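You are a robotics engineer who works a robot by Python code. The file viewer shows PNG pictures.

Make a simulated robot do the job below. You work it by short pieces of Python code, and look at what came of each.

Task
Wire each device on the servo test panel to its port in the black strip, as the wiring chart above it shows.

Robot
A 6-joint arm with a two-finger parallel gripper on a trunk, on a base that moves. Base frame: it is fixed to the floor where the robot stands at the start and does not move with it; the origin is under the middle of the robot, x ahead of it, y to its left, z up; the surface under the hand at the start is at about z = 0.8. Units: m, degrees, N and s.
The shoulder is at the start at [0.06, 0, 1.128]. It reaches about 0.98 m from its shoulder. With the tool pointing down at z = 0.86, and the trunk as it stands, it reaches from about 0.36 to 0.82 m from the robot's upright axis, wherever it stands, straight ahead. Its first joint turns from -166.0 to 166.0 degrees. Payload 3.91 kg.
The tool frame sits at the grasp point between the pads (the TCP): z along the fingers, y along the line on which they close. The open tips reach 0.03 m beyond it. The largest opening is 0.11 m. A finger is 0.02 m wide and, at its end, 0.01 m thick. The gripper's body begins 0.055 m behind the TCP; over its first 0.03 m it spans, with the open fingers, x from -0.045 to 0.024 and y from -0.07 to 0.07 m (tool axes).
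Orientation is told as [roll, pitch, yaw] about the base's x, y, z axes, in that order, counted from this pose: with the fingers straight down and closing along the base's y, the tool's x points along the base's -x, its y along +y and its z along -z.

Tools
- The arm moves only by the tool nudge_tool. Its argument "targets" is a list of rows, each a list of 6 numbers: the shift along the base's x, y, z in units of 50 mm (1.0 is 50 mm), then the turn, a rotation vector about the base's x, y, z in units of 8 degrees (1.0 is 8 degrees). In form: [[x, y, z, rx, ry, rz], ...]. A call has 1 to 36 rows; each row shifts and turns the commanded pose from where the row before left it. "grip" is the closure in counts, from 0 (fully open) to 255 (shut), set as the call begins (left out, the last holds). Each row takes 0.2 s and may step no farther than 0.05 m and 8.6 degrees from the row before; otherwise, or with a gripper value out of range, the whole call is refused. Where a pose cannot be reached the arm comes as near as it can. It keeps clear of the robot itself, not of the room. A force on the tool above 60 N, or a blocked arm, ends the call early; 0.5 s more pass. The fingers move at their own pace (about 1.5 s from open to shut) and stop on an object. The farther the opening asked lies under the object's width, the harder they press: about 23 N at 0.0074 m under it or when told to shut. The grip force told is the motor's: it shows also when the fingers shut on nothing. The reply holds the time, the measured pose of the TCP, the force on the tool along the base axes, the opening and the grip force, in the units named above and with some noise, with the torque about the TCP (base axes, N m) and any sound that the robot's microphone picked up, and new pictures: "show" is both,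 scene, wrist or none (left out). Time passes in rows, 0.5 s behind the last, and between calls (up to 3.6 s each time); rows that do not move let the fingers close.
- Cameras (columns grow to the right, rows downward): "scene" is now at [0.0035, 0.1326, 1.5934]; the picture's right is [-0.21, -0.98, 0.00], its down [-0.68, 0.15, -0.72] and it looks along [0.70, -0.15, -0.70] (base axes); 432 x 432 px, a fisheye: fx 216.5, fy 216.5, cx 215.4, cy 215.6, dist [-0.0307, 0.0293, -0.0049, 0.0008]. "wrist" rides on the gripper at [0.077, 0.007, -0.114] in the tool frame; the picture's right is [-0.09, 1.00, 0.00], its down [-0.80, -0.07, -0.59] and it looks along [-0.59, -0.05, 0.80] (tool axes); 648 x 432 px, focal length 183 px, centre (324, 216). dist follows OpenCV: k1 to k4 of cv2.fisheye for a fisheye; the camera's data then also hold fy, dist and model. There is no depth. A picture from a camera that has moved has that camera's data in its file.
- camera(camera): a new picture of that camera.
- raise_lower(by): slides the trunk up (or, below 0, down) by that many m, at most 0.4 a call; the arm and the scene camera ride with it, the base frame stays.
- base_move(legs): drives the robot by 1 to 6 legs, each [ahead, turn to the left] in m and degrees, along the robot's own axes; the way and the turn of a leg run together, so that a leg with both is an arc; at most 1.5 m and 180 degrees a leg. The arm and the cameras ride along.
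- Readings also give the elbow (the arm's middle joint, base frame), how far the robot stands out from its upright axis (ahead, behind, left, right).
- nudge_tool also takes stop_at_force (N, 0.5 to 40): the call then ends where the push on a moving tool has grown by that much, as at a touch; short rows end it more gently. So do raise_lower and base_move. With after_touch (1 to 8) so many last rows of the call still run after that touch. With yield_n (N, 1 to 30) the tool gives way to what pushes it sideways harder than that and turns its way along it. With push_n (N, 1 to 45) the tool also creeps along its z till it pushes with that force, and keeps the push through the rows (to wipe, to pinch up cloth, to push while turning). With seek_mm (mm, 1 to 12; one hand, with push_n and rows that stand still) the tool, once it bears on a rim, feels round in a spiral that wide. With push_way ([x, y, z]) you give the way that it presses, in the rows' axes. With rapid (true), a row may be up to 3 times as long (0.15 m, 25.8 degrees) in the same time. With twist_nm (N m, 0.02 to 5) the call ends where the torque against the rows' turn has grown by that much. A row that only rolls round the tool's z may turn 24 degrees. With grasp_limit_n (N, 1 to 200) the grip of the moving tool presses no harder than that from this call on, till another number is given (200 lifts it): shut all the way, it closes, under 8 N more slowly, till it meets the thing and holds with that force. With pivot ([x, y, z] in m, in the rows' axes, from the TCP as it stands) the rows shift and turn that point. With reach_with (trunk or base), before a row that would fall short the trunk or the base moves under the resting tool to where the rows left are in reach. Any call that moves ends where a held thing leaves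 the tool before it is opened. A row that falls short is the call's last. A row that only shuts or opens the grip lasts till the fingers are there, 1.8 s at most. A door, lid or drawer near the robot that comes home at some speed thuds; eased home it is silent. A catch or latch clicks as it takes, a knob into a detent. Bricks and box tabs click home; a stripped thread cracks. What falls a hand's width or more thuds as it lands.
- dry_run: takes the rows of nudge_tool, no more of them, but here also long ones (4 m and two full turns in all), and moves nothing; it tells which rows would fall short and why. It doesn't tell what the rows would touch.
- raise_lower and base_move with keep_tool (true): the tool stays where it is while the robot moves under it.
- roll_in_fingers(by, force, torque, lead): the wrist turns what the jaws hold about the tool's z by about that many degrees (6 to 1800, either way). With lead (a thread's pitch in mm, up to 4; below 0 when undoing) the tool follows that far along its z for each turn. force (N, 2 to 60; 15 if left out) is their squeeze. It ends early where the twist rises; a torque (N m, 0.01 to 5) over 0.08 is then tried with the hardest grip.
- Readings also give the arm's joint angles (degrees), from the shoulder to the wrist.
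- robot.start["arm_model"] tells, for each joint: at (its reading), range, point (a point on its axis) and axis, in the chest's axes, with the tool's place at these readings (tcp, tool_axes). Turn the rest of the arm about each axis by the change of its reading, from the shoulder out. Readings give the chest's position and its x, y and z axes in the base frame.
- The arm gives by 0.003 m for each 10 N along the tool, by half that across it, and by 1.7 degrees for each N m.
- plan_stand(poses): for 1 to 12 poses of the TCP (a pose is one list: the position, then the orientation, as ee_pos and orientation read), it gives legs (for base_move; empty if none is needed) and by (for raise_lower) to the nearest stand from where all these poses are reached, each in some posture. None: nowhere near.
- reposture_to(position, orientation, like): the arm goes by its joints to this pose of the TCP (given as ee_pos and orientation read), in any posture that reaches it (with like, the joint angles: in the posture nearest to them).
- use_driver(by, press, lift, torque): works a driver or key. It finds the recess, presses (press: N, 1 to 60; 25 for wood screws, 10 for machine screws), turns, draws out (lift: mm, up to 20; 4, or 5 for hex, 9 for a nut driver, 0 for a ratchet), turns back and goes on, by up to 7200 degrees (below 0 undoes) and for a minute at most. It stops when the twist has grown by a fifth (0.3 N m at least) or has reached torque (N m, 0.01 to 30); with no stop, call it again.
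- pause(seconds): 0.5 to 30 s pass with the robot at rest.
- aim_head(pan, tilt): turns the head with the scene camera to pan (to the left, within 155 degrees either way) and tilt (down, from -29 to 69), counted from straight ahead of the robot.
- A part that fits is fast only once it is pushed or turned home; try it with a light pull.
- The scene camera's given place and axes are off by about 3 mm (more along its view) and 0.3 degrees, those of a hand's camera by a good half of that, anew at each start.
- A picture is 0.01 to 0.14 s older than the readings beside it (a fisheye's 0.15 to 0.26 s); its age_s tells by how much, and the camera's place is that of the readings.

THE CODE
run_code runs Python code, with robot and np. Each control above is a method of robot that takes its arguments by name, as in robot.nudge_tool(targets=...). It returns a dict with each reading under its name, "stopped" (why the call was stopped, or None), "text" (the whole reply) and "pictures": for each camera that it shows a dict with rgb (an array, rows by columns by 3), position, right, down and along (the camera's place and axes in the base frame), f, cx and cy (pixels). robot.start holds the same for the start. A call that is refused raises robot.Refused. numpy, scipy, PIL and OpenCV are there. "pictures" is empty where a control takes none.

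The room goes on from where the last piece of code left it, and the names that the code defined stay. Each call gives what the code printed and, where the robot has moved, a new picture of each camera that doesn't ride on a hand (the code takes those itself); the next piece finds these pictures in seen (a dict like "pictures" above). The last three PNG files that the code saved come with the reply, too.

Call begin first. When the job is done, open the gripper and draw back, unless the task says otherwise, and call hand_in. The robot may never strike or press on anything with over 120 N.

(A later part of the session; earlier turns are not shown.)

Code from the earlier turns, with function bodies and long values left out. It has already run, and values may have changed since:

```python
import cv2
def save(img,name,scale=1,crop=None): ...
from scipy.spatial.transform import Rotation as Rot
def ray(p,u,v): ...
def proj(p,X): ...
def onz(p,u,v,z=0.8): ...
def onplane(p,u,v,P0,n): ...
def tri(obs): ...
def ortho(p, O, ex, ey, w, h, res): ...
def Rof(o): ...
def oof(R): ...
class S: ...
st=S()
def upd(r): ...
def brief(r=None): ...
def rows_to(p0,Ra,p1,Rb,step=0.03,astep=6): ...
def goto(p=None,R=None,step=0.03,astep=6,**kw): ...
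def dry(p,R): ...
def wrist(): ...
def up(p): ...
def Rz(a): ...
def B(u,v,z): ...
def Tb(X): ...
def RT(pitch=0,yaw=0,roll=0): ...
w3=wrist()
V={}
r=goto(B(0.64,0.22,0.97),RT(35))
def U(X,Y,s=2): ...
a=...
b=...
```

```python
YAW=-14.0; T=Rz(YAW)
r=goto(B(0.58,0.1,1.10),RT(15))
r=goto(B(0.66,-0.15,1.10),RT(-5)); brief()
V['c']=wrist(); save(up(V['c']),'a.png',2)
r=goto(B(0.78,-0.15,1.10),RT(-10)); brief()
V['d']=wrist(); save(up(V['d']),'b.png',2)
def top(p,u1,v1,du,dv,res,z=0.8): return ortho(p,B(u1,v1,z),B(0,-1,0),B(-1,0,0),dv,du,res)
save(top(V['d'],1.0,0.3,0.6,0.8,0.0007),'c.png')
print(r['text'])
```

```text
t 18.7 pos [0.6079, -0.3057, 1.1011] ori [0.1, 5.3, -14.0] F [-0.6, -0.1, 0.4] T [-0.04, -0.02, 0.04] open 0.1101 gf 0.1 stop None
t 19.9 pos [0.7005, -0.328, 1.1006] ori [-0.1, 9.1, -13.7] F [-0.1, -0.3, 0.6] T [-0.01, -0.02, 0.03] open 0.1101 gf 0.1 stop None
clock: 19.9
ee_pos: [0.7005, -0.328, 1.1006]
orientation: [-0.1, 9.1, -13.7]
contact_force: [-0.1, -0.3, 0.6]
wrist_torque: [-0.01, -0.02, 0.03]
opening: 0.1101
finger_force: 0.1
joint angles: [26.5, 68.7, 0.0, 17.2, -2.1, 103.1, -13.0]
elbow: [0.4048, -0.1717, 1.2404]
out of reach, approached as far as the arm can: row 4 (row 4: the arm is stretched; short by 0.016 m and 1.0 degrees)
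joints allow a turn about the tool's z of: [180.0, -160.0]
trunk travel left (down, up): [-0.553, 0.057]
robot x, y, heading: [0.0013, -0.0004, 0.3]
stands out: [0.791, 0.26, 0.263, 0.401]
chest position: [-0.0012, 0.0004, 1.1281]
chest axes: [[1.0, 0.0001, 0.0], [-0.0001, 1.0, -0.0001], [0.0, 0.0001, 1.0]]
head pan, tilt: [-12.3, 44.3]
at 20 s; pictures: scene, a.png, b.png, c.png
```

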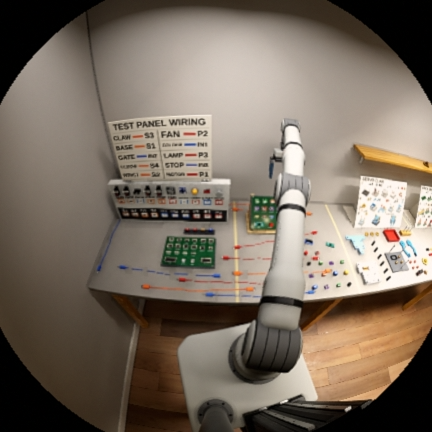

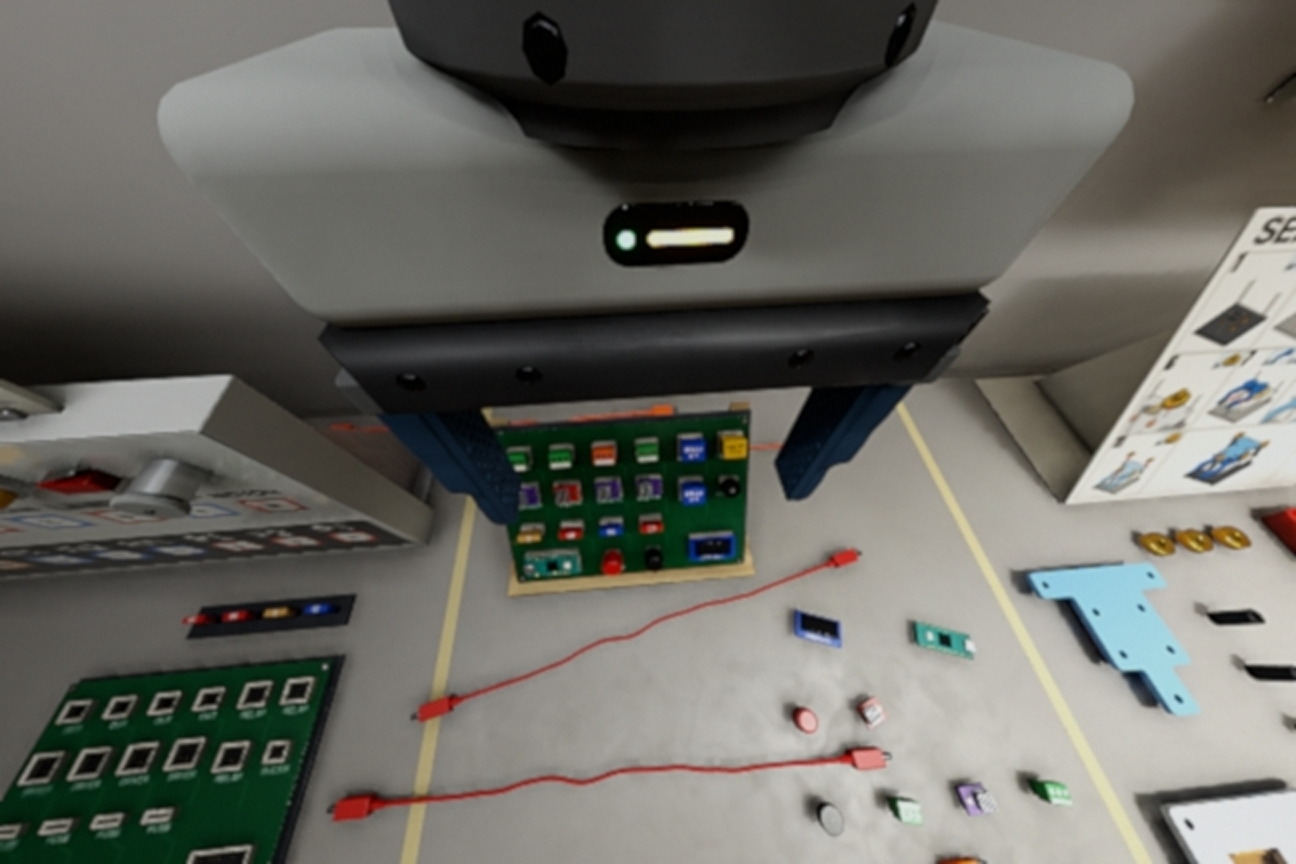

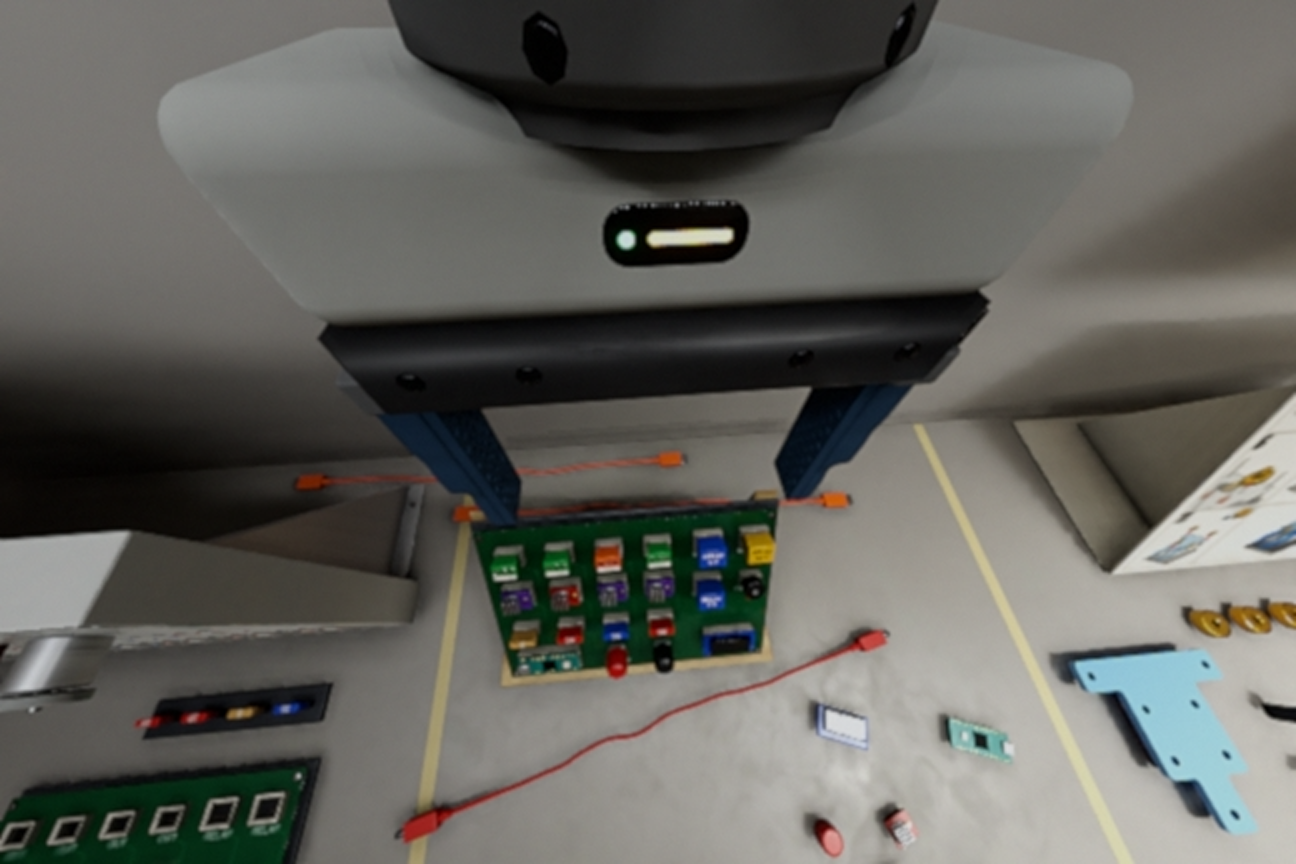

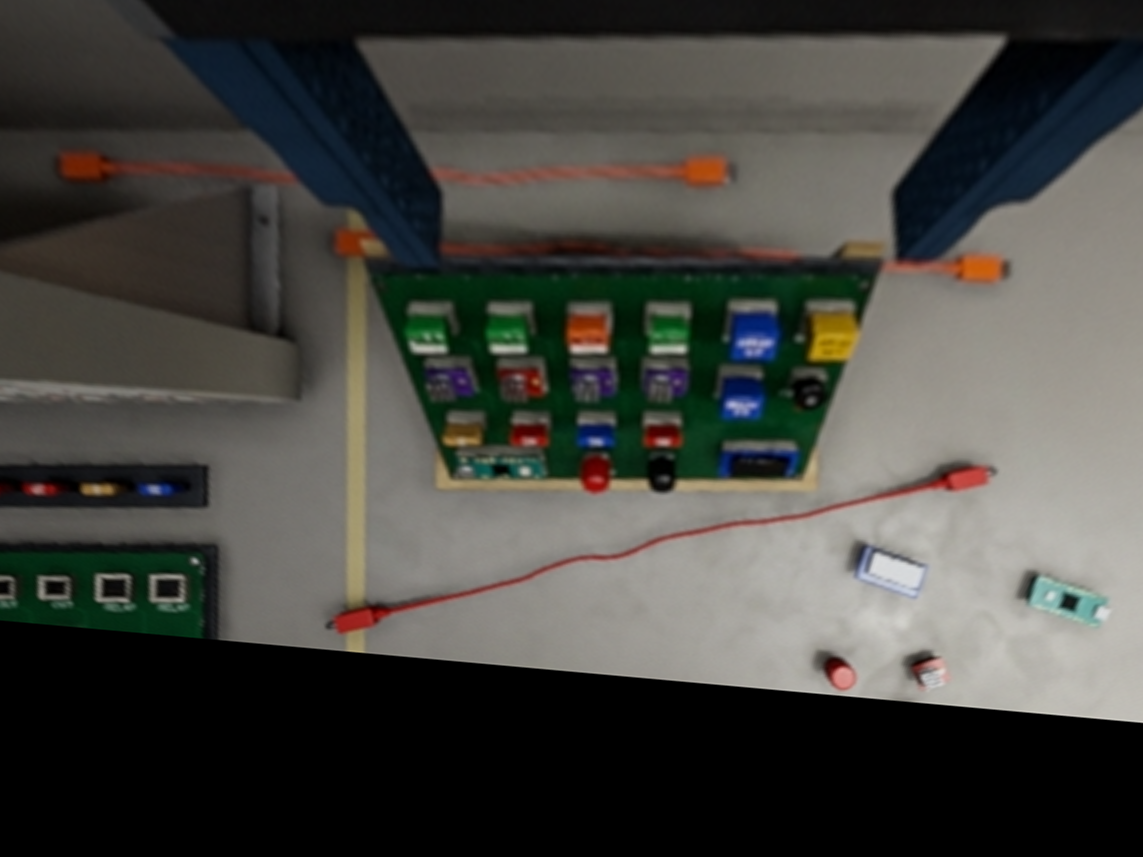

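```python
r=goto(B(0.55,-0.1,1.10),RT(0))
r=goto(B(0.42,0.15,1.08),RT(0)); brief()
V['e']=wrist(); save(top(V['e'],0.75,0.6,0.5,0.9,0.0007),'a.png')
r=goto(B(0.50,0.55,1.08),RT(0)); brief()
V['f']=wrist(); save(up(V['f']),'b.png',2)
save(top(V['f'],0.95,0.9,0.7,0.8,0.0007),'c.png')
print(r['text'])
```

```text
t 24.7 pos [0.4428, 0.0447, 1.0811] ori [0.0, -0.2, -13.9] F [0.1, 0.8, 0.4] T [0.02, -0.02, -0.01] open 0.1101 gf 0.0 stop None
t 27.9 pos [0.6158, 0.413, 1.0781] ori [-0.3, 0.1, -14.5] F [-0.1, -0.3, 0.3] T [0.01, 0.02, -0.03] open 0.1101 gf 0.1 stop None
clock: 27.9
ee_pos: [0.6158, 0.413, 1.0781]
orientation: [-0.3, 0.1, -14.5]
contact_force: [-0.1, -0.3, 0.3]
wrist_torque: [0.01, 0.02, -0.03]
opening: 0.1101
finger_force: 0.1
joint angles: [-36.6, 49.7, 0.0, 57.8, -0.1, 72.9, 51.1]
elbow: [0.3257, 0.1964, 1.3581]
joints allow a turn about the tool's z of: [120.0, -220.0]
trunk travel left (down, up): [-0.553, 0.057]
robot x, y, heading: [0.0013, -0.0004, 0.3]
stands out: [0.672, 0.26, 0.483, 0.263]
chest position: [-0.001, 0.0002, 1.1281]
chest axes: [[1.0, 0.0001, -0.0001], [-0.0001, 1.0, 0.0001], [0.0001, -0.0001, 1.0]]
head pan, tilt: [-12.3, 44.3]
at 28 s; pictures: scene, a.png, b.png, c.png
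```

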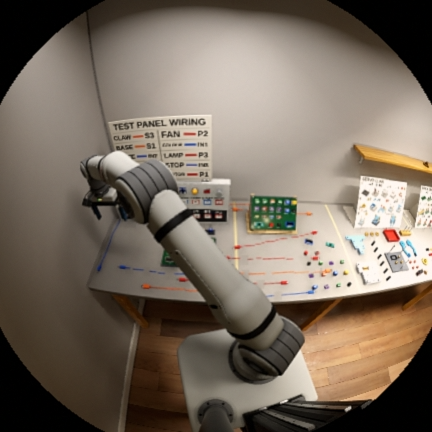

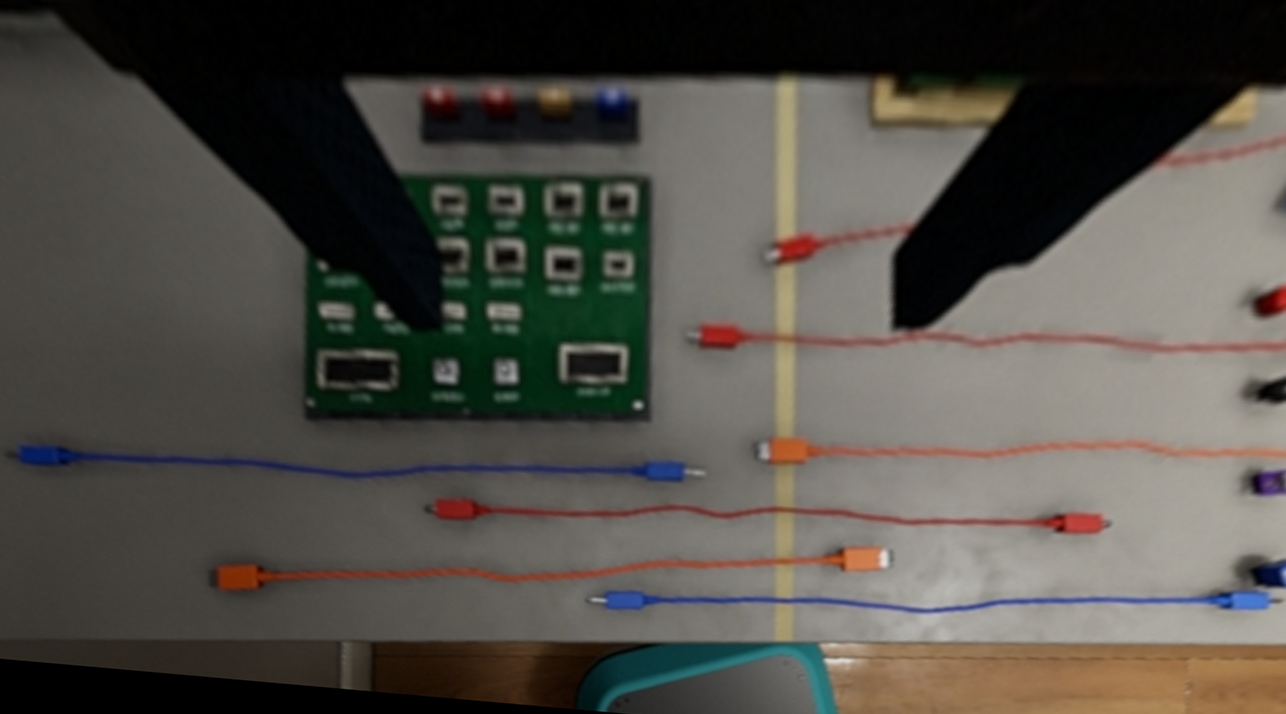

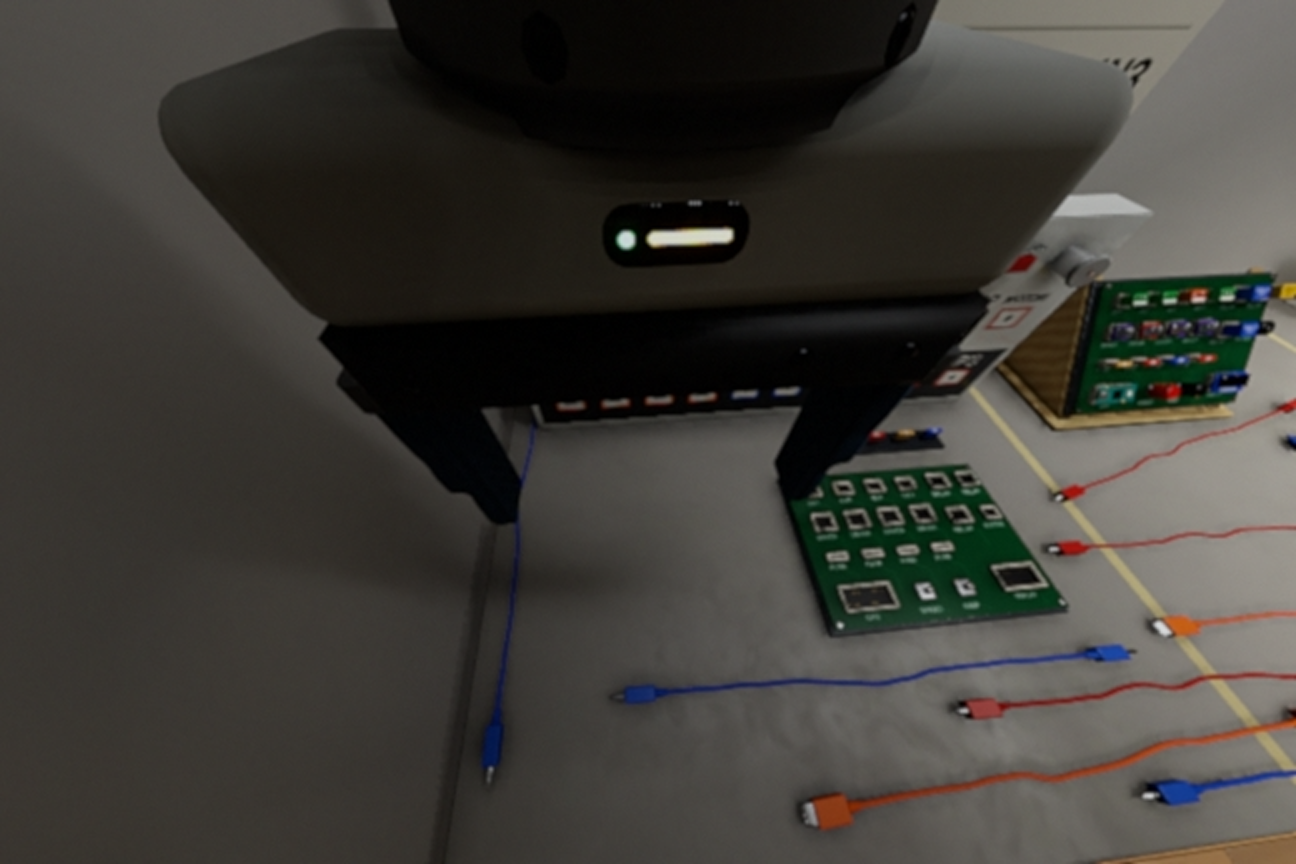

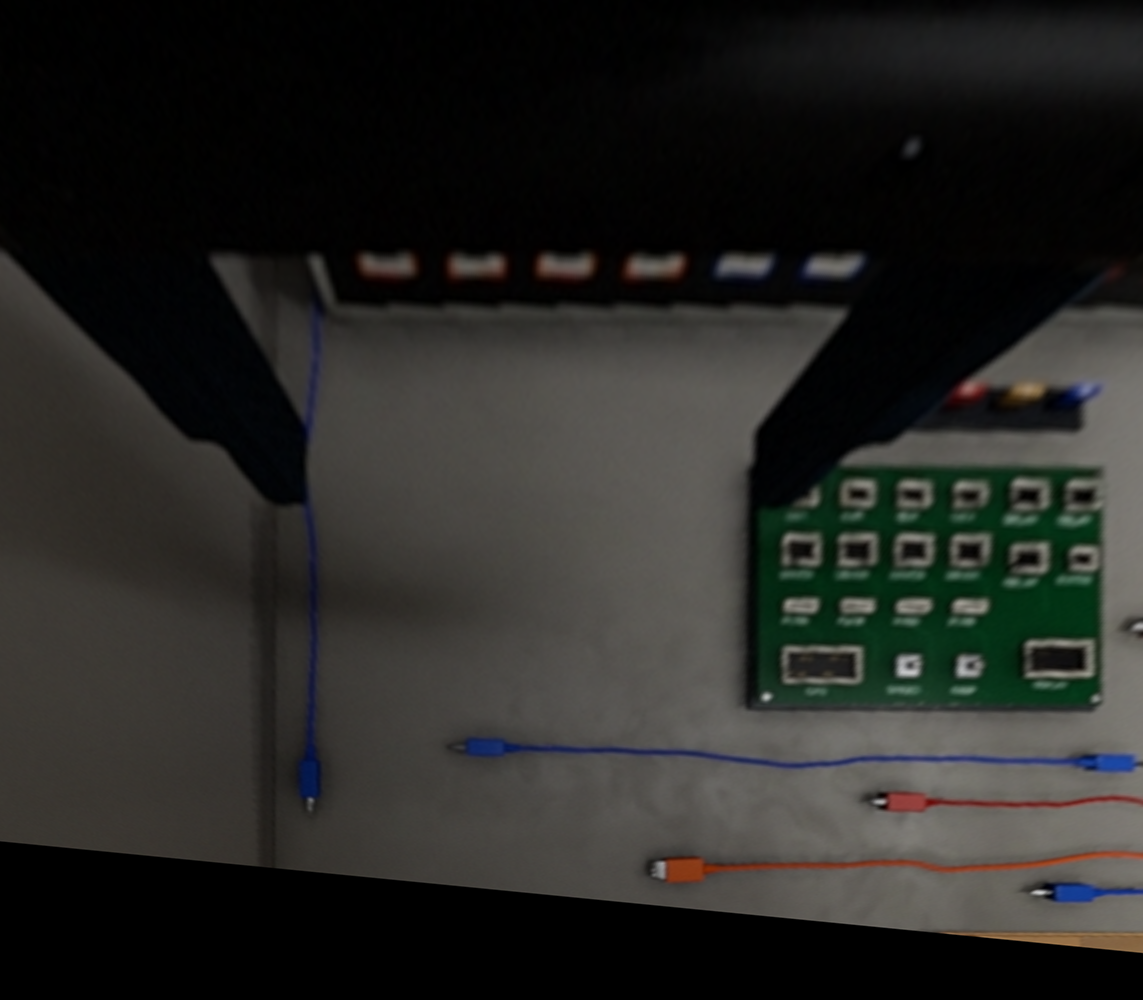

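```python
def settle(p,R,tol=0.0004,n=3,**kw):
    for i in range(n):
        r=upd(robot.nudge_tool(targets=[[0]*6]*2,**kw))
        e=np.asarray(p)-st.p; a=Rot.from_matrix(R@st.R.T).as_rotvec(degrees=True)
        if np.linalg.norm(e)<tol and np.linalg.norm(a)<0.25: break
        r=goto(p,R)
    return r
def shot():
    r=upd(robot.nudge_tool(targets=[[0]*6]*2,show='wrist'))
    w=r['pictures']['wrist']; w['tcp']=st.p.copy(); w['R']=st.R.copy(); w['q']=r['joint angles']; return w
CAL=[]
goto(B(0.52,0.40,1.05),RT(20))
for (u,v,z,pi,ya,ro) in [(0.62,0.45,0.95,45,0,0),(0.64,0.35,0.90,45,0,0),(0.62,0.35,1.02,45,0,0),(0.62,0.28,0.96,45,0,0)]:
    p=B(u,v,z);R=RT(pi,ya,ro)
    goto(p,R); brief(); w=shot(); brief(); print(Tb(st.p),w['q']); CAL.append(w)
save(up(CAL[1]),'a.png',2); save(up(CAL[2]),'b.png',2)
print(st.r['text'])
```

```text
t 31.2 pos [0.71, 0.289, 0.9505] ori [-0.4, -44.8, -13.7] F [0.4, 0.3, -0.2] T [-0.03, -0.03, 0.01] open 0.1101 gf 0.0 stop None
t 31.7 pos [0.7094, 0.2881, 0.9491] ori [-0.3, -44.8, -13.8] F [-0.9, 0.4, -0.2] T [-0.01, -0.06, 0.03] open 0.1101 gf 0.0 stop None
[0.6186 0.4512 0.9491] [-32.4, 50.9, 0.0, 88.4, -79.4, 31.5, 114.3]
t 33.0 pos [0.7047, 0.187, 0.901] ori [-0.3, -44.8, -13.8] F [0.9, 0.1, -0.6] T [0.0, 0.01, -0.02] open 0.1101 gf 0.0 stop None
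t 33.4 pos [0.7048, 0.1871, 0.9007] ori [-0.4, -44.7, -13.8] F [-0.2, 0.4, 0.0] T [0.02, 0.0, 0.02] open 0.1101 gf 0.0 stop None
[0.6386 0.352  0.9007] [-23.8, 51.2, 0.0, 99.1, -106.8, 27.1, 137.4]
t 34.9 pos [0.6857, 0.1899, 1.0204] ori [0.4, -45.4, -14.3] F [-0.6, 0.9, -0.1] T [0.02, 0.01, 0.01] open 0.1101 gf 0.0 stop None
t 35.3 pos [0.6859, 0.1895, 1.0203] ori [0.4, -45.4, -14.2] F [0.4, -0.5, -0.5] T [0.03, -0.01, 0.0] open 0.1101 gf 0.0 stop None
[0.6197 0.3498 1.0203] [-24.9, 36.6, 0.0, 104.3, -88.6, 26.3, 118.1]
t 36.6 pos [0.6694, 0.1201, 0.9593] ori [-0.2, -44.9, -13.8] F [-1.4, 0.7, -0.1] T [0.02, 0.04, 0.01] open 0.1101 gf 0.1 stop None
t 37.0 pos [0.6695, 0.1202, 0.9596] ori [-0.2, -44.9, -13.8] F [-1.3, -0.3, -0.5] T [0.01, 0.01, -0.03] open 0.1101 gf 0.1 stop None
[0.6205 0.2786 0.9596] [-18.4, 39.7, 0.0, 111.9, -116.2, 25.1, 142.6]
clock: 37.0
ee_pos: [0.6695, 0.1202, 0.9596]
orientation: [-0.2, -44.9, -13.8]
contact_force: [-1.3, -0.3, -0.5]
mean force: [0.0, 0.53, 0.01]
wrist_torque: [0.01, 0.01, -0.03]
opening: 0.1101
finger_force: 0.1
joint angles: [-18.4, 39.7, 0.0, 111.9, -116.2, 25.1, 142.6]
elbow: [0.3256, 0.0887, 1.4106]
joints allow a turn about the tool's z of: [30.0, -310.0]
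trunk travel left (down, up): [-0.553, 0.057]
robot x, y, heading: [0.0013, -0.0004, 0.3]
stands out: [0.712, 0.26, 0.263, 0.263]
chest position: [-0.0009, 0.0004, 1.1281]
chest axes: [[1.0, 0.0001, -0.0002], [-0.0001, 1.0, -0.0001], [0.0002, 0.0001, 1.0]]
head pan, tilt: [-12.3, 44.3]
at 37 s; pictures: scene, a.png, b.png
```

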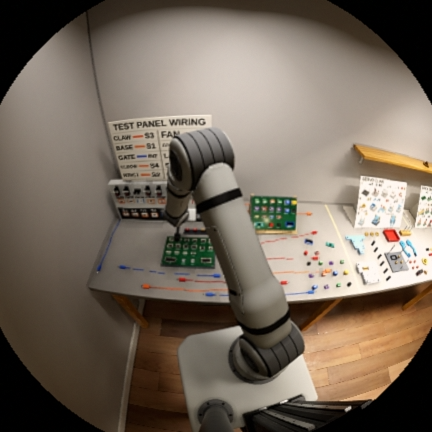

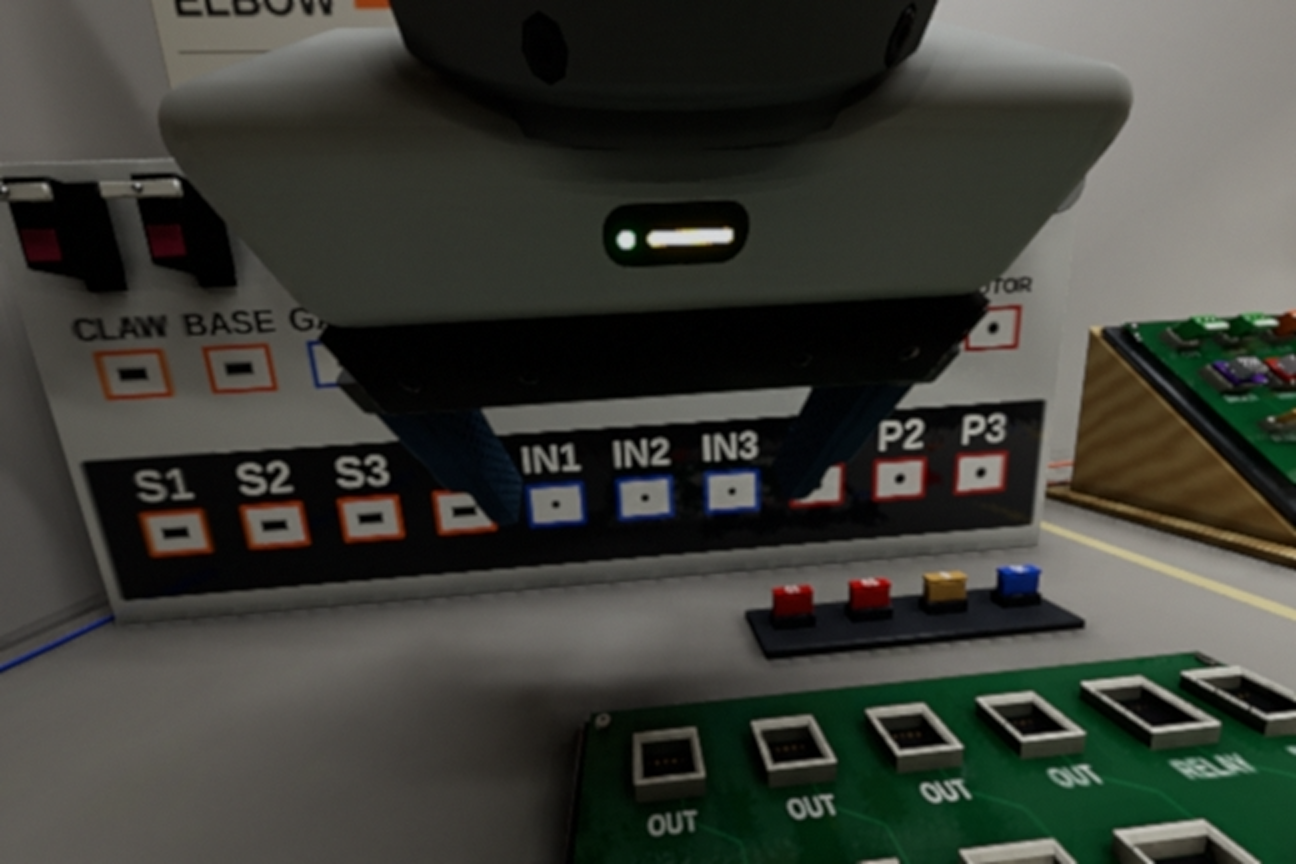

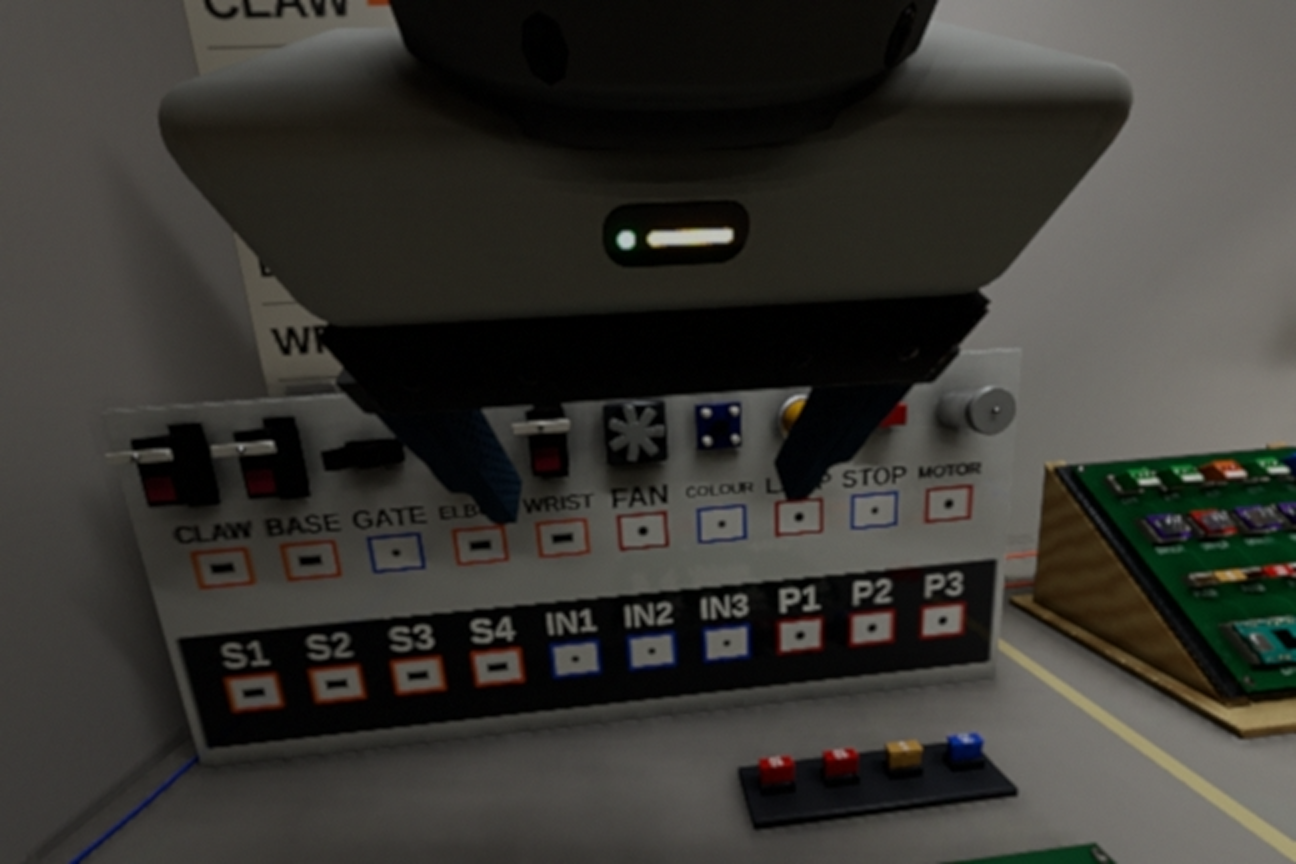

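```python
for (u,v,z,pi,ya,ro) in [(0.58,0.35,0.98,20,0,0),(0.60,0.42,0.98,25,25,0),(0.58,0.30,0.98,15,-25,0),(0.58,0.35,1.0,15,0,20),(0.58,0.33,1.0,15,0,-20),(0.62,0.15,0.96,15,0,0)]:
    p=B(u,v,z);R=RT(pi,ya,ro)
    goto(p,R); w=shot(); print(Tb(st.p),w['q']); CAL.append(w)
UP=['CLAW','BASE','GATE','ELBOW','WRIST','FAN','COLOUR','LAMP','STOP','MOTOR']; LO=['S1','S2','S3','S4','IN1','IN2','IN3','P1','P2','P3']
SOCK={}
for i in range(10):
    SOCK[UP[i]]=B(0.7168,0.6192-0.0537*i,0.9454); SOCK[LO[i]]=B(0.7168,0.6192-0.0537*i,0.8557)
def patch(w,X,a=0.026,b=0.022,res=0.0004):
    return ortho(w,X+B(0,a,b),B(0,-1,0),[0,0,-1],2*a,2*b,res)
rowsI=[]
for w in CAL[:5]:
    for L in (UP,LO): rowsI.append(np.hstack([patch(w,SOCK[k]) for k in L]))
save(np.vstack(rowsI),'a.png')
```

```text
[0.5809 0.3509 0.9778] [-22.6, 39.2, 0.0, 97.4, -24.4, 29.6, 56.7]
[0.6022 0.4195 0.9828] [-24.3, 42.6, 0.0, 91.0, -14.4, 22.5, 25.7]
[0.579  0.3012 0.9793] [-19.1, 38.7, 0.0, 97.0, -20.9, 38.0, 73.9]
[0.5799 0.3487 1.0006] [-15.3, 35.3, 0.0, 102.2, 27.8, 22.1, 2.6]
[0.5797 0.3286 1.    ] [-25.2, 43.1, 0.0, 86.8, -30.5, 55.8, 60.6]
[0.6174 0.1518 0.9591] [-1.4, 36.7, 0.0, 105.5, -10.6, 24.0, 24.7]
at 51 s; pictures: scene, a.png
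```

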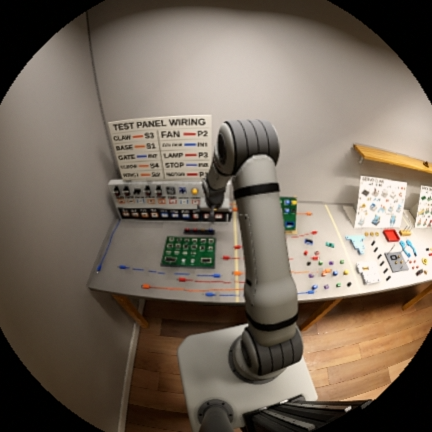

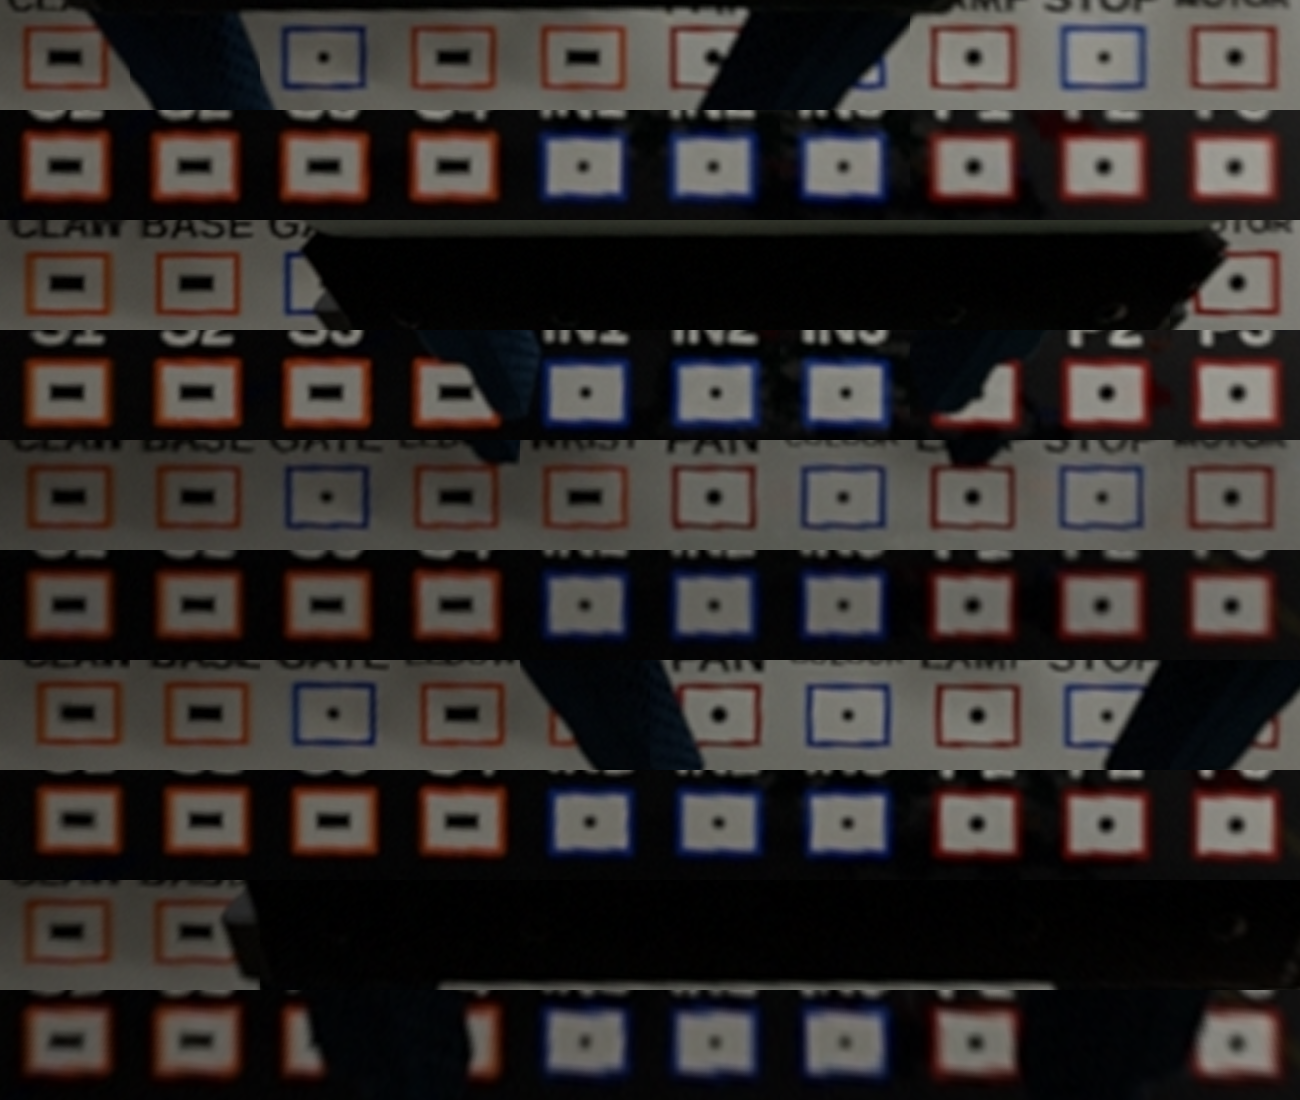

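```python
from scipy.optimize import least_squares
from scipy import ndimage as ndi
def find_sock(w,X,name,search=0.008,TT=None):
    res=0.0003;a=0.027;b=0.024
    c=proj(w,X)
    if not(6<c[0]<641 and 6<c[1]<425) or (X-w['position'])@w['along']<0.02: return None
    im=ortho(w,X+B(0,a,b),B(0,-1,0),[0,0,-1],2*a,2*b,res).astype(np.float32)
    g=im.mean(2)
    H,W=g.shape
    usb=name in('CLAW','BASE','ELBOW','WRIST','S1','S2','S3','S4')
    yy,xx=np.mgrid[-28:29,-42:43]*res
    hole=((abs(xx)<0.0065)&(abs(yy)<0.0027)) if usb else (np.hypot(xx,yy)<0.0028)
    t=ndi.gaussian_filter(1-hole.astype(np.float32),3)
    m=cv2.matchTemplate(g,t,cv2.TM_CCOEFF_NORMED)
    ys,xs=np.mgrid[:m.shape[0],:m.shape[1]]; cx=xs+42;cy=ys+28
    m[(abs(cx-(W-1)/2)*res>search)|(abs(cy-(H-1)/2)*res>search)]=-1
    i=np.unravel_index(m.argmax(),m.shape); sc=m[i]
    if sc<0.8: return None
    x0,y0=float(cx[i]),float(cy[i])
    Y,Xx=np.mgrid[:H,:W]
    for it in range(4):
        hx,hy=(0.0105,0.0068) if usb else (0.0068,0.0068)
        win=(abs(Xx-x0)*res<hx)&(abs(Y-y0)*res<hy)
        bg=np.percentile(g[win],75); lo=g[win].min()
        wt=np.clip(bg-g-0.25*(bg-lo),0,None)*win
        x0=(wt*Xx).sum()/wt.sum(); y0=(wt*Y).sum()/wt.sum()
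    P=X+B(0,a-(x0+.5)*res,b-(y0+.5)*res)
    return proj(w,P)
GRID={**{UP[i]:(i,1) for i in range(10)},**{LO[i]:(i,0) for i in range(10)}}
for w in CAL:
    w['obs']={k:o for k in SOCK if (o:=find_sock(w,SOCK[k],k)) is not None}
    print(len(w['obs']),end=' ')
def campose(w,x):
    Rc=np.stack([w['right'],w['down'],w['along']],1); u_,_,vt=np.linalg.svd(Rc); Rc=u_@vt
    Rn=Rc@Rot.from_rotvec(x[3:6]).as_matrix()
    d=dict(w); d['position']=w['position']+Rc@x[:3]; d['right'],d['down'],d['along']=Rn.T; return d
def resid(x):
    pitch,dz,f,cx,cy,k1=x[:6]; out=[]
    for j,w in enumerate(CAL):
        d=campose(w,x[6+6*j:12+6*j])
        for k,o in w['obs'].items():
            i,r_=GRID[k]; X=B(0.7168,0.3775-pitch*(i-4.5),0.9005+dz*(r_-.5))
            q=(proj(d,X)-[324,216])/183; q=q*(1+k1*(q@q))*f+[cx,cy]
            out+=list(q-o)
        out+=list(x[6+6*j:9+6*j]/0.003*0.1)+list(x[9+6*j:12+6*j]/0.01*0.1)
    return np.array(out)
x0=np.r_[0.0537,0.09,183,323.5,215.5,0,np.zeros(6*len(CAL))]
s=least_squares(resid,x0,x_scale='jac'); print(s.x[:6],np.sqrt(np.mean(s.fun**2)))
for j,w in enumerate(CAL): print(s.x[6+6*j:9+6*j]*1000,np.degrees(s.x[9+6*j:12+6*j]),w['q'])
```

```text
17 10 20 17 9 13 10 9 11 10 [  0.0537   0.0895 183.2477 323.5359 215.3599   0.0001] 0.04125382940654779
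[-1.9083  0.384  -0.7492] [0.0957 0.1414 0.0104] [-32.4, 50.9, 0.0, 88.4, -79.4, 31.5, 114.3]
[-0.7079  2.3434 -0.5308] [0.0101 0.1417 0.0058] [-23.8, 51.2, 0.0, 99.1, -106.8, 27.1, 137.4]
[-1.2109  0.747  -1.5397] [ 0.1204  0.0497 -0.0114] [-24.9, 36.6, 0.0, 104.3, -88.6, 26.3, 118.1]
[-0.3408 -0.3594 -1.5683] [ 0.1272  0.2111 -0.1543] [-18.4, 39.7, 0.0, 111.9, -116.2, 25.1, 142.6]
[-1.6546 -1.86    0.4733] [ 0.0185  0.1556 -0.0695] [-22.6, 39.2, 0.0, 97.4, -24.4, 29.6, 56.7]
[ 1.0134 -2.4889 -0.0089] [ 0.1249  0.1828 -0.0593] [-24.3, 42.6, 0.0, 91.0, -14.4, 22.5, 25.7]
[-3.0099 -1.5609  1.1808] [ 0.1217  0.1121 -0.1187] [-19.1, 38.7, 0.0, 97.0, -20.9, 38.0, 73.9]
[-0.6986 -3.4391  0.4595] [ 0.236   0.1085 -0.1427] [-15.3, 35.3, 0.0, 102.2, 27.8, 22.1, 2.6]
[-1.2713 -2.499   2.0862] [ 0.0751  0.077  -0.0919] [-25.2, 43.1, 0.0, 86.8, -30.5, 55.8, 60.6]
[ 1.1024 -1.4047  1.1701] [ 0.1144  0.1325 -0.1167] [-1.4, 36.7, 0.0, 105.5, -10.6, 24.0, 24.7]
at 51 s; pictures: none, as the robot has not moved
```

```python
AM=robot.start['arm_model']
JI=[0,1,3,4,5,6]
AX=np.array(AM['axis'])[JI]; AX/=np.linalg.norm(AX,axis=1)[:,None]; PT=np.array(AM['point'])[JI]; Q0=np.array(AM['at'])[JI]; QR=np.array(AM['range'])[JI]
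TA=np.array(AM['tool_axes']).T
def chest(r=None):
    r=r or st.r; return np.array(r['chest position']),np.array(r['chest axes']).T
def fk(q,ch=None,pts=False):
    cp,cR=ch or chest()
    R=np.eye(3);t=np.zeros(3);P=[]
    for a,p,d in zip(AX,PT,np.radians(np.asarray(q)-Q0)):
        P.append(cp+cR@(R@p+t))
        Ri=Rot.from_rotvec(a*d).as_matrix(); t=t+R@(p-Ri@p); R=R@Ri
    out=(cp+cR@(R@np.array(AM['tcp'])+t),cR@R@TA)
    return out+(np.array(P),) if pts else out
def qnow(): return np.array(st.r['joint angles'])[JI]
def ik(p,R,q0,ch=None):
    def f(q):
        a,b=fk(q,ch); return np.r_[(a-p)*5,Rot.from_matrix(b@R.T).as_rotvec()]
    s=least_squares(f,np.asarray(q0,float),method='lm',xtol=1e-6,ftol=1e-8)
    return s.x,np.linalg.norm(s.fun)
for w in CAL:
    a,b=fk(np.array(w['q'])[JI]); Rc=np.stack([w['right'],w['down'],w['along']],1)
    print((a-w['tcp'])*1000,Rot.from_matrix(b@w['R'].T).as_rotvec(degrees=True),w['R'].T@(w['position']-w['tcp']),Rot.from_matrix(w['R'].T@Rc).as_rotvec(degrees=True))
cp,cR=chest()
for dz in (0.05,0,-0.1,-0.2,-0.3):
    print('trunk',dz)
    ch=(cp+[0,0,dz],cR)
    for v in (0.13,0.29,0.45):
        for z in (0.87,0.96):
            for seed in ([0,40,100,-90,20,110],):
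                q,e=ik(B(0.68,v,z),RT(42),seed,ch); print('  ',v,z,np.round(q),round(e,3))
```

```text
[-0.3612  0.2101  0.5836] [-0.0361 -0.0226 -0.1043] [ 0.0752  0.0071 -0.1148] [-27.612  -30.2539  91.3681]
[-1.0433  0.0094  0.6473] [-0.0629 -0.207   0.0335] [ 0.0779  0.0061 -0.1138] [-27.6894 -30.158   91.4253]
[-3.0982  0.4192 -1.0623] [ 0.0519  0.029  -0.007 ] [ 0.0774  0.006  -0.1139] [-27.6613 -30.1352  91.4788]
[-1.617   0.5533 -0.5378] [-0.0586 -0.0469 -0.0645] [ 0.0756  0.0069 -0.1142] [-27.6924 -30.2909  91.6051]
[-1.781  -0.1995  0.6195] [ 0.0193 -0.0038 -0.1163] [ 0.0763  0.0064 -0.1151] [-27.5281 -30.1877  91.5758]
[-1.4888 -0.04    0.6843] [ 0.0024 -0.1882 -0.116 ] [ 0.0764  0.0065 -0.1159] [-27.6865 -30.2994  91.5426]
[-0.1935 -0.0733  0.946 ] [0.0107 0.0532 0.0232] [ 0.0739  0.007  -0.1151] [-27.5625 -30.1272  91.5113]
[-1.5424  0.0209 -1.2914] [-0.074   0.0605 -0.0827] [ 0.0753  0.0059 -0.1148] [-27.7361 -30.3692  91.5063]
[-0.1936  1.014  -0.0126] [ 0.0327  0.064  -0.0313] [ 0.0753  0.0074 -0.1151] [-27.5078 -29.9906  91.494 ]
[-0.6008  1.286  -0.2822] [-0.0041  0.0337  0.0212] [ 0.0764  0.0063 -0.1143] [-27.6183 -30.1531  91.5445]
trunk 0.05
   0.13 0.87 [   1.   57.  106. -159.   26.  171.] 0.0
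   0.13 0.96 [   1.   45.  110. -151.   19.  163.] 0.0
   0.29 0.87 [ -16.   61.   94. -123.   23.  148.] 0.0
   0.29 0.96 [ -16.   50.   98. -107.   20.  131.] 0.0
   0.45 0.87 [-28.  69.  71. -79.  27. 111.] 0.0
   0.45 0.96 [-28.  60.  75. -69.  29. 100.] 0.0
trunk 0
   0.13 0.87 [   1.   50.  109. -156.   22.  167.] 0.0
   0.13 0.96 [   1.   39.  111. -141.   14.  152.] 0.0
   0.29 0.87 [ -16.   55.   97. -115.   21.  140.] 0.0
   0.29 0.96 [-16.  45.  99. -94.  19. 117.] 0.0
   0.45 0.87 [-28.  64.  74. -74.  28. 105.] 0.0
   0.45 0.96 [-28.  55.  76. -63.  30.  93.] 0.0
trunk -0.1
   0.13 0.87 [   1.   38.  111. -139.   13.  149.] 0.0
   0.13 0.96 [  1.  28. 110. -85.   9.  95.] 0.0
   0.29 0.87 [-16.  43.  99. -91.  19. 114.] 0.0
   0.29 0.96 [-16.  35.  98. -65.  21.  86.] 0.0
   0.45 0.87 [-28.  54.  76. -61.  31.  91.] 0.0
   0.45 0.96 [-28.  47.  75. -50.  35.  78.] 0.0
trunk -0.2
   0.13 0.87 [  1.  27. 109. -77.   9.  87.] 0.0
   0.13 0.96 [  1.  20. 104. -32.  17.  41.] 0.0
   0.29 0.87 [-16.  34.  97. -62.  22.  83.] 0.0
   0.29 0.96 [-16.  28.  92. -43.  29.  62.] 0.0
   0.45 0.87 [-28.  46.  74. -49.  36.  77.] 0.0
   0.45 0.96 [-28.  41.  69. -40.  44.  65.] 0.0
trunk -0.3
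   0.13 0.87 [  1.  19. 104. -30.  18.  39.] 0.0
   0.13 0.96 [  1.  15.  95. -18.  30.  26.] 0.0
   0.29 0.87 [-16.  27.  92. -42.  30.  60.] 0.0
   0.29 0.96 [-16.  23.  83. -31.  40.  48.] 0.0
   0.45 0.87 [-28.  41.  68. -39.  45.  64.] 0.0
   0.45 0.96 [-28.  39.  58. -33.  55.  54.] 0.0
at 51 s; pictures: none, as the robot has not moved
```

```python
def fixcam(w):
    if w.get('fixed'): return w
    d=campose(w,np.r_[0,0,0,np.radians([0.11,0.135,-0.07])]); d['cx']=323.5;d['cy']=215.5; d['fixed']=True; return d
def shot():
    r=upd(robot.nudge_tool(targets=[[0]*6]*2,show='wrist'))
    w=fixcam(r['pictures']['wrist']); w['tcp']=st.p.copy(); w['R']=st.R.copy(); w['q']=r['joint angles']; w['open']=r['opening']; return w
Va,Vb,C1,C2=[fixcam(x) for x in (V['a'],V['b'],CAL[1],CAL[2])]
print('servo',Tb(tri([(Va,*U(190,323)),(C2,*U(139,456))])[0]))
print('motor',Tb(tri([(Va,*U(1216,290)),(C2,*U(997,410))])[0]))
print('fuse',Tb(tri([(Va,*U(900,656)),(C1,*U(793,589)),(Vb,*U(542,687))])[0]))
print('board',Tb(tri([(Va,*U(783,789)),(C1,*U(602,719)),(Vb,*U(308,838))])[0]))
goto(B(0.57,0.10,1.02),RT(15))
r=upd(robot.raise_lower(by=-0.28,keep_tool=True)); print(r['text'])
goto(B(0.575,0.05,0.95),RT(15,50))
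goto(B(0.575,0.05,0.87),RT(15,100))
w=shot(); print(st.r['text']); save(up(w),'a.png',2)
save(top(w,0.63,0.11,0.11,0.14,0.00015,0.805),'b.png')
```

```text
servo [0.6929 0.6209 1.0225]
motor [0.6837 0.1436 1.0138]
fuse [0.6596 0.286  0.8233]
board [0.6101 0.3741 0.815 ]
clock: 56.5
ee_pos: [0.5802, -0.0427, 1.0213]
orientation: [0.1, -14.9, -13.9]
contact_force: [0.1, 1.3, 0.1]
wrist_torque: [0.01, -0.02, 0.03]
opening: 0.1101
finger_force: 0.1
joint angles: [3.6, 8.7, 0.0, 90.4, -2.6, 66.2, 10.9]
elbow: [0.1578, -0.0042, 1.24]
trunk travel left (down, up): [-0.273, 0.337]
robot x, y, heading: [0.0013, -0.0004, 0.3]
stands out: [0.612, 0.26, 0.263, 0.263]
chest position: [0.0006, -0.0003, 0.8512]
chest axes: [[1.0, 0.0001, -0.0001], [-0.0001, 1.0, 0.0], [0.0001, 0.0, 1.0]]
head pan, tilt: [-12.3, 44.3]
clock: 61.4
ee_pos: [0.5701, -0.0889, 0.8701]
orientation: [-0.1, -15.1, 86.0]
contact_force: [0.0, 0.2, -1.0]
mean force: [0.16, -0.01, -0.35]
wrist_torque: [-0.02, 0.03, 0.0]
opening: 0.1101
finger_force: 0.1
joint angles: [15.6, 21.6, 0.0, 96.6, 16.2, 65.6, -108.8]
elbow: [0.2348, -0.047, 1.2083]
joints allow a turn about the tool's z of: [280.0, -60.0]
trunk travel left (down, up): [-0.273, 0.337]
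robot x, y, heading: [0.0013, -0.0004, 0.3]
stands out: [0.642, 0.26, 0.263, 0.263]
chest position: [0.0006, -0.0003, 0.8513]
chest axes: [[1.0, 0.0001, -0.0002], [-0.0001, 1.0, 0.0], [0.0002, 0.0, 1.0]]
head pan, tilt: [-12.3, 44.3]
at 61 s; pictures: scene, a.png, b.png
```

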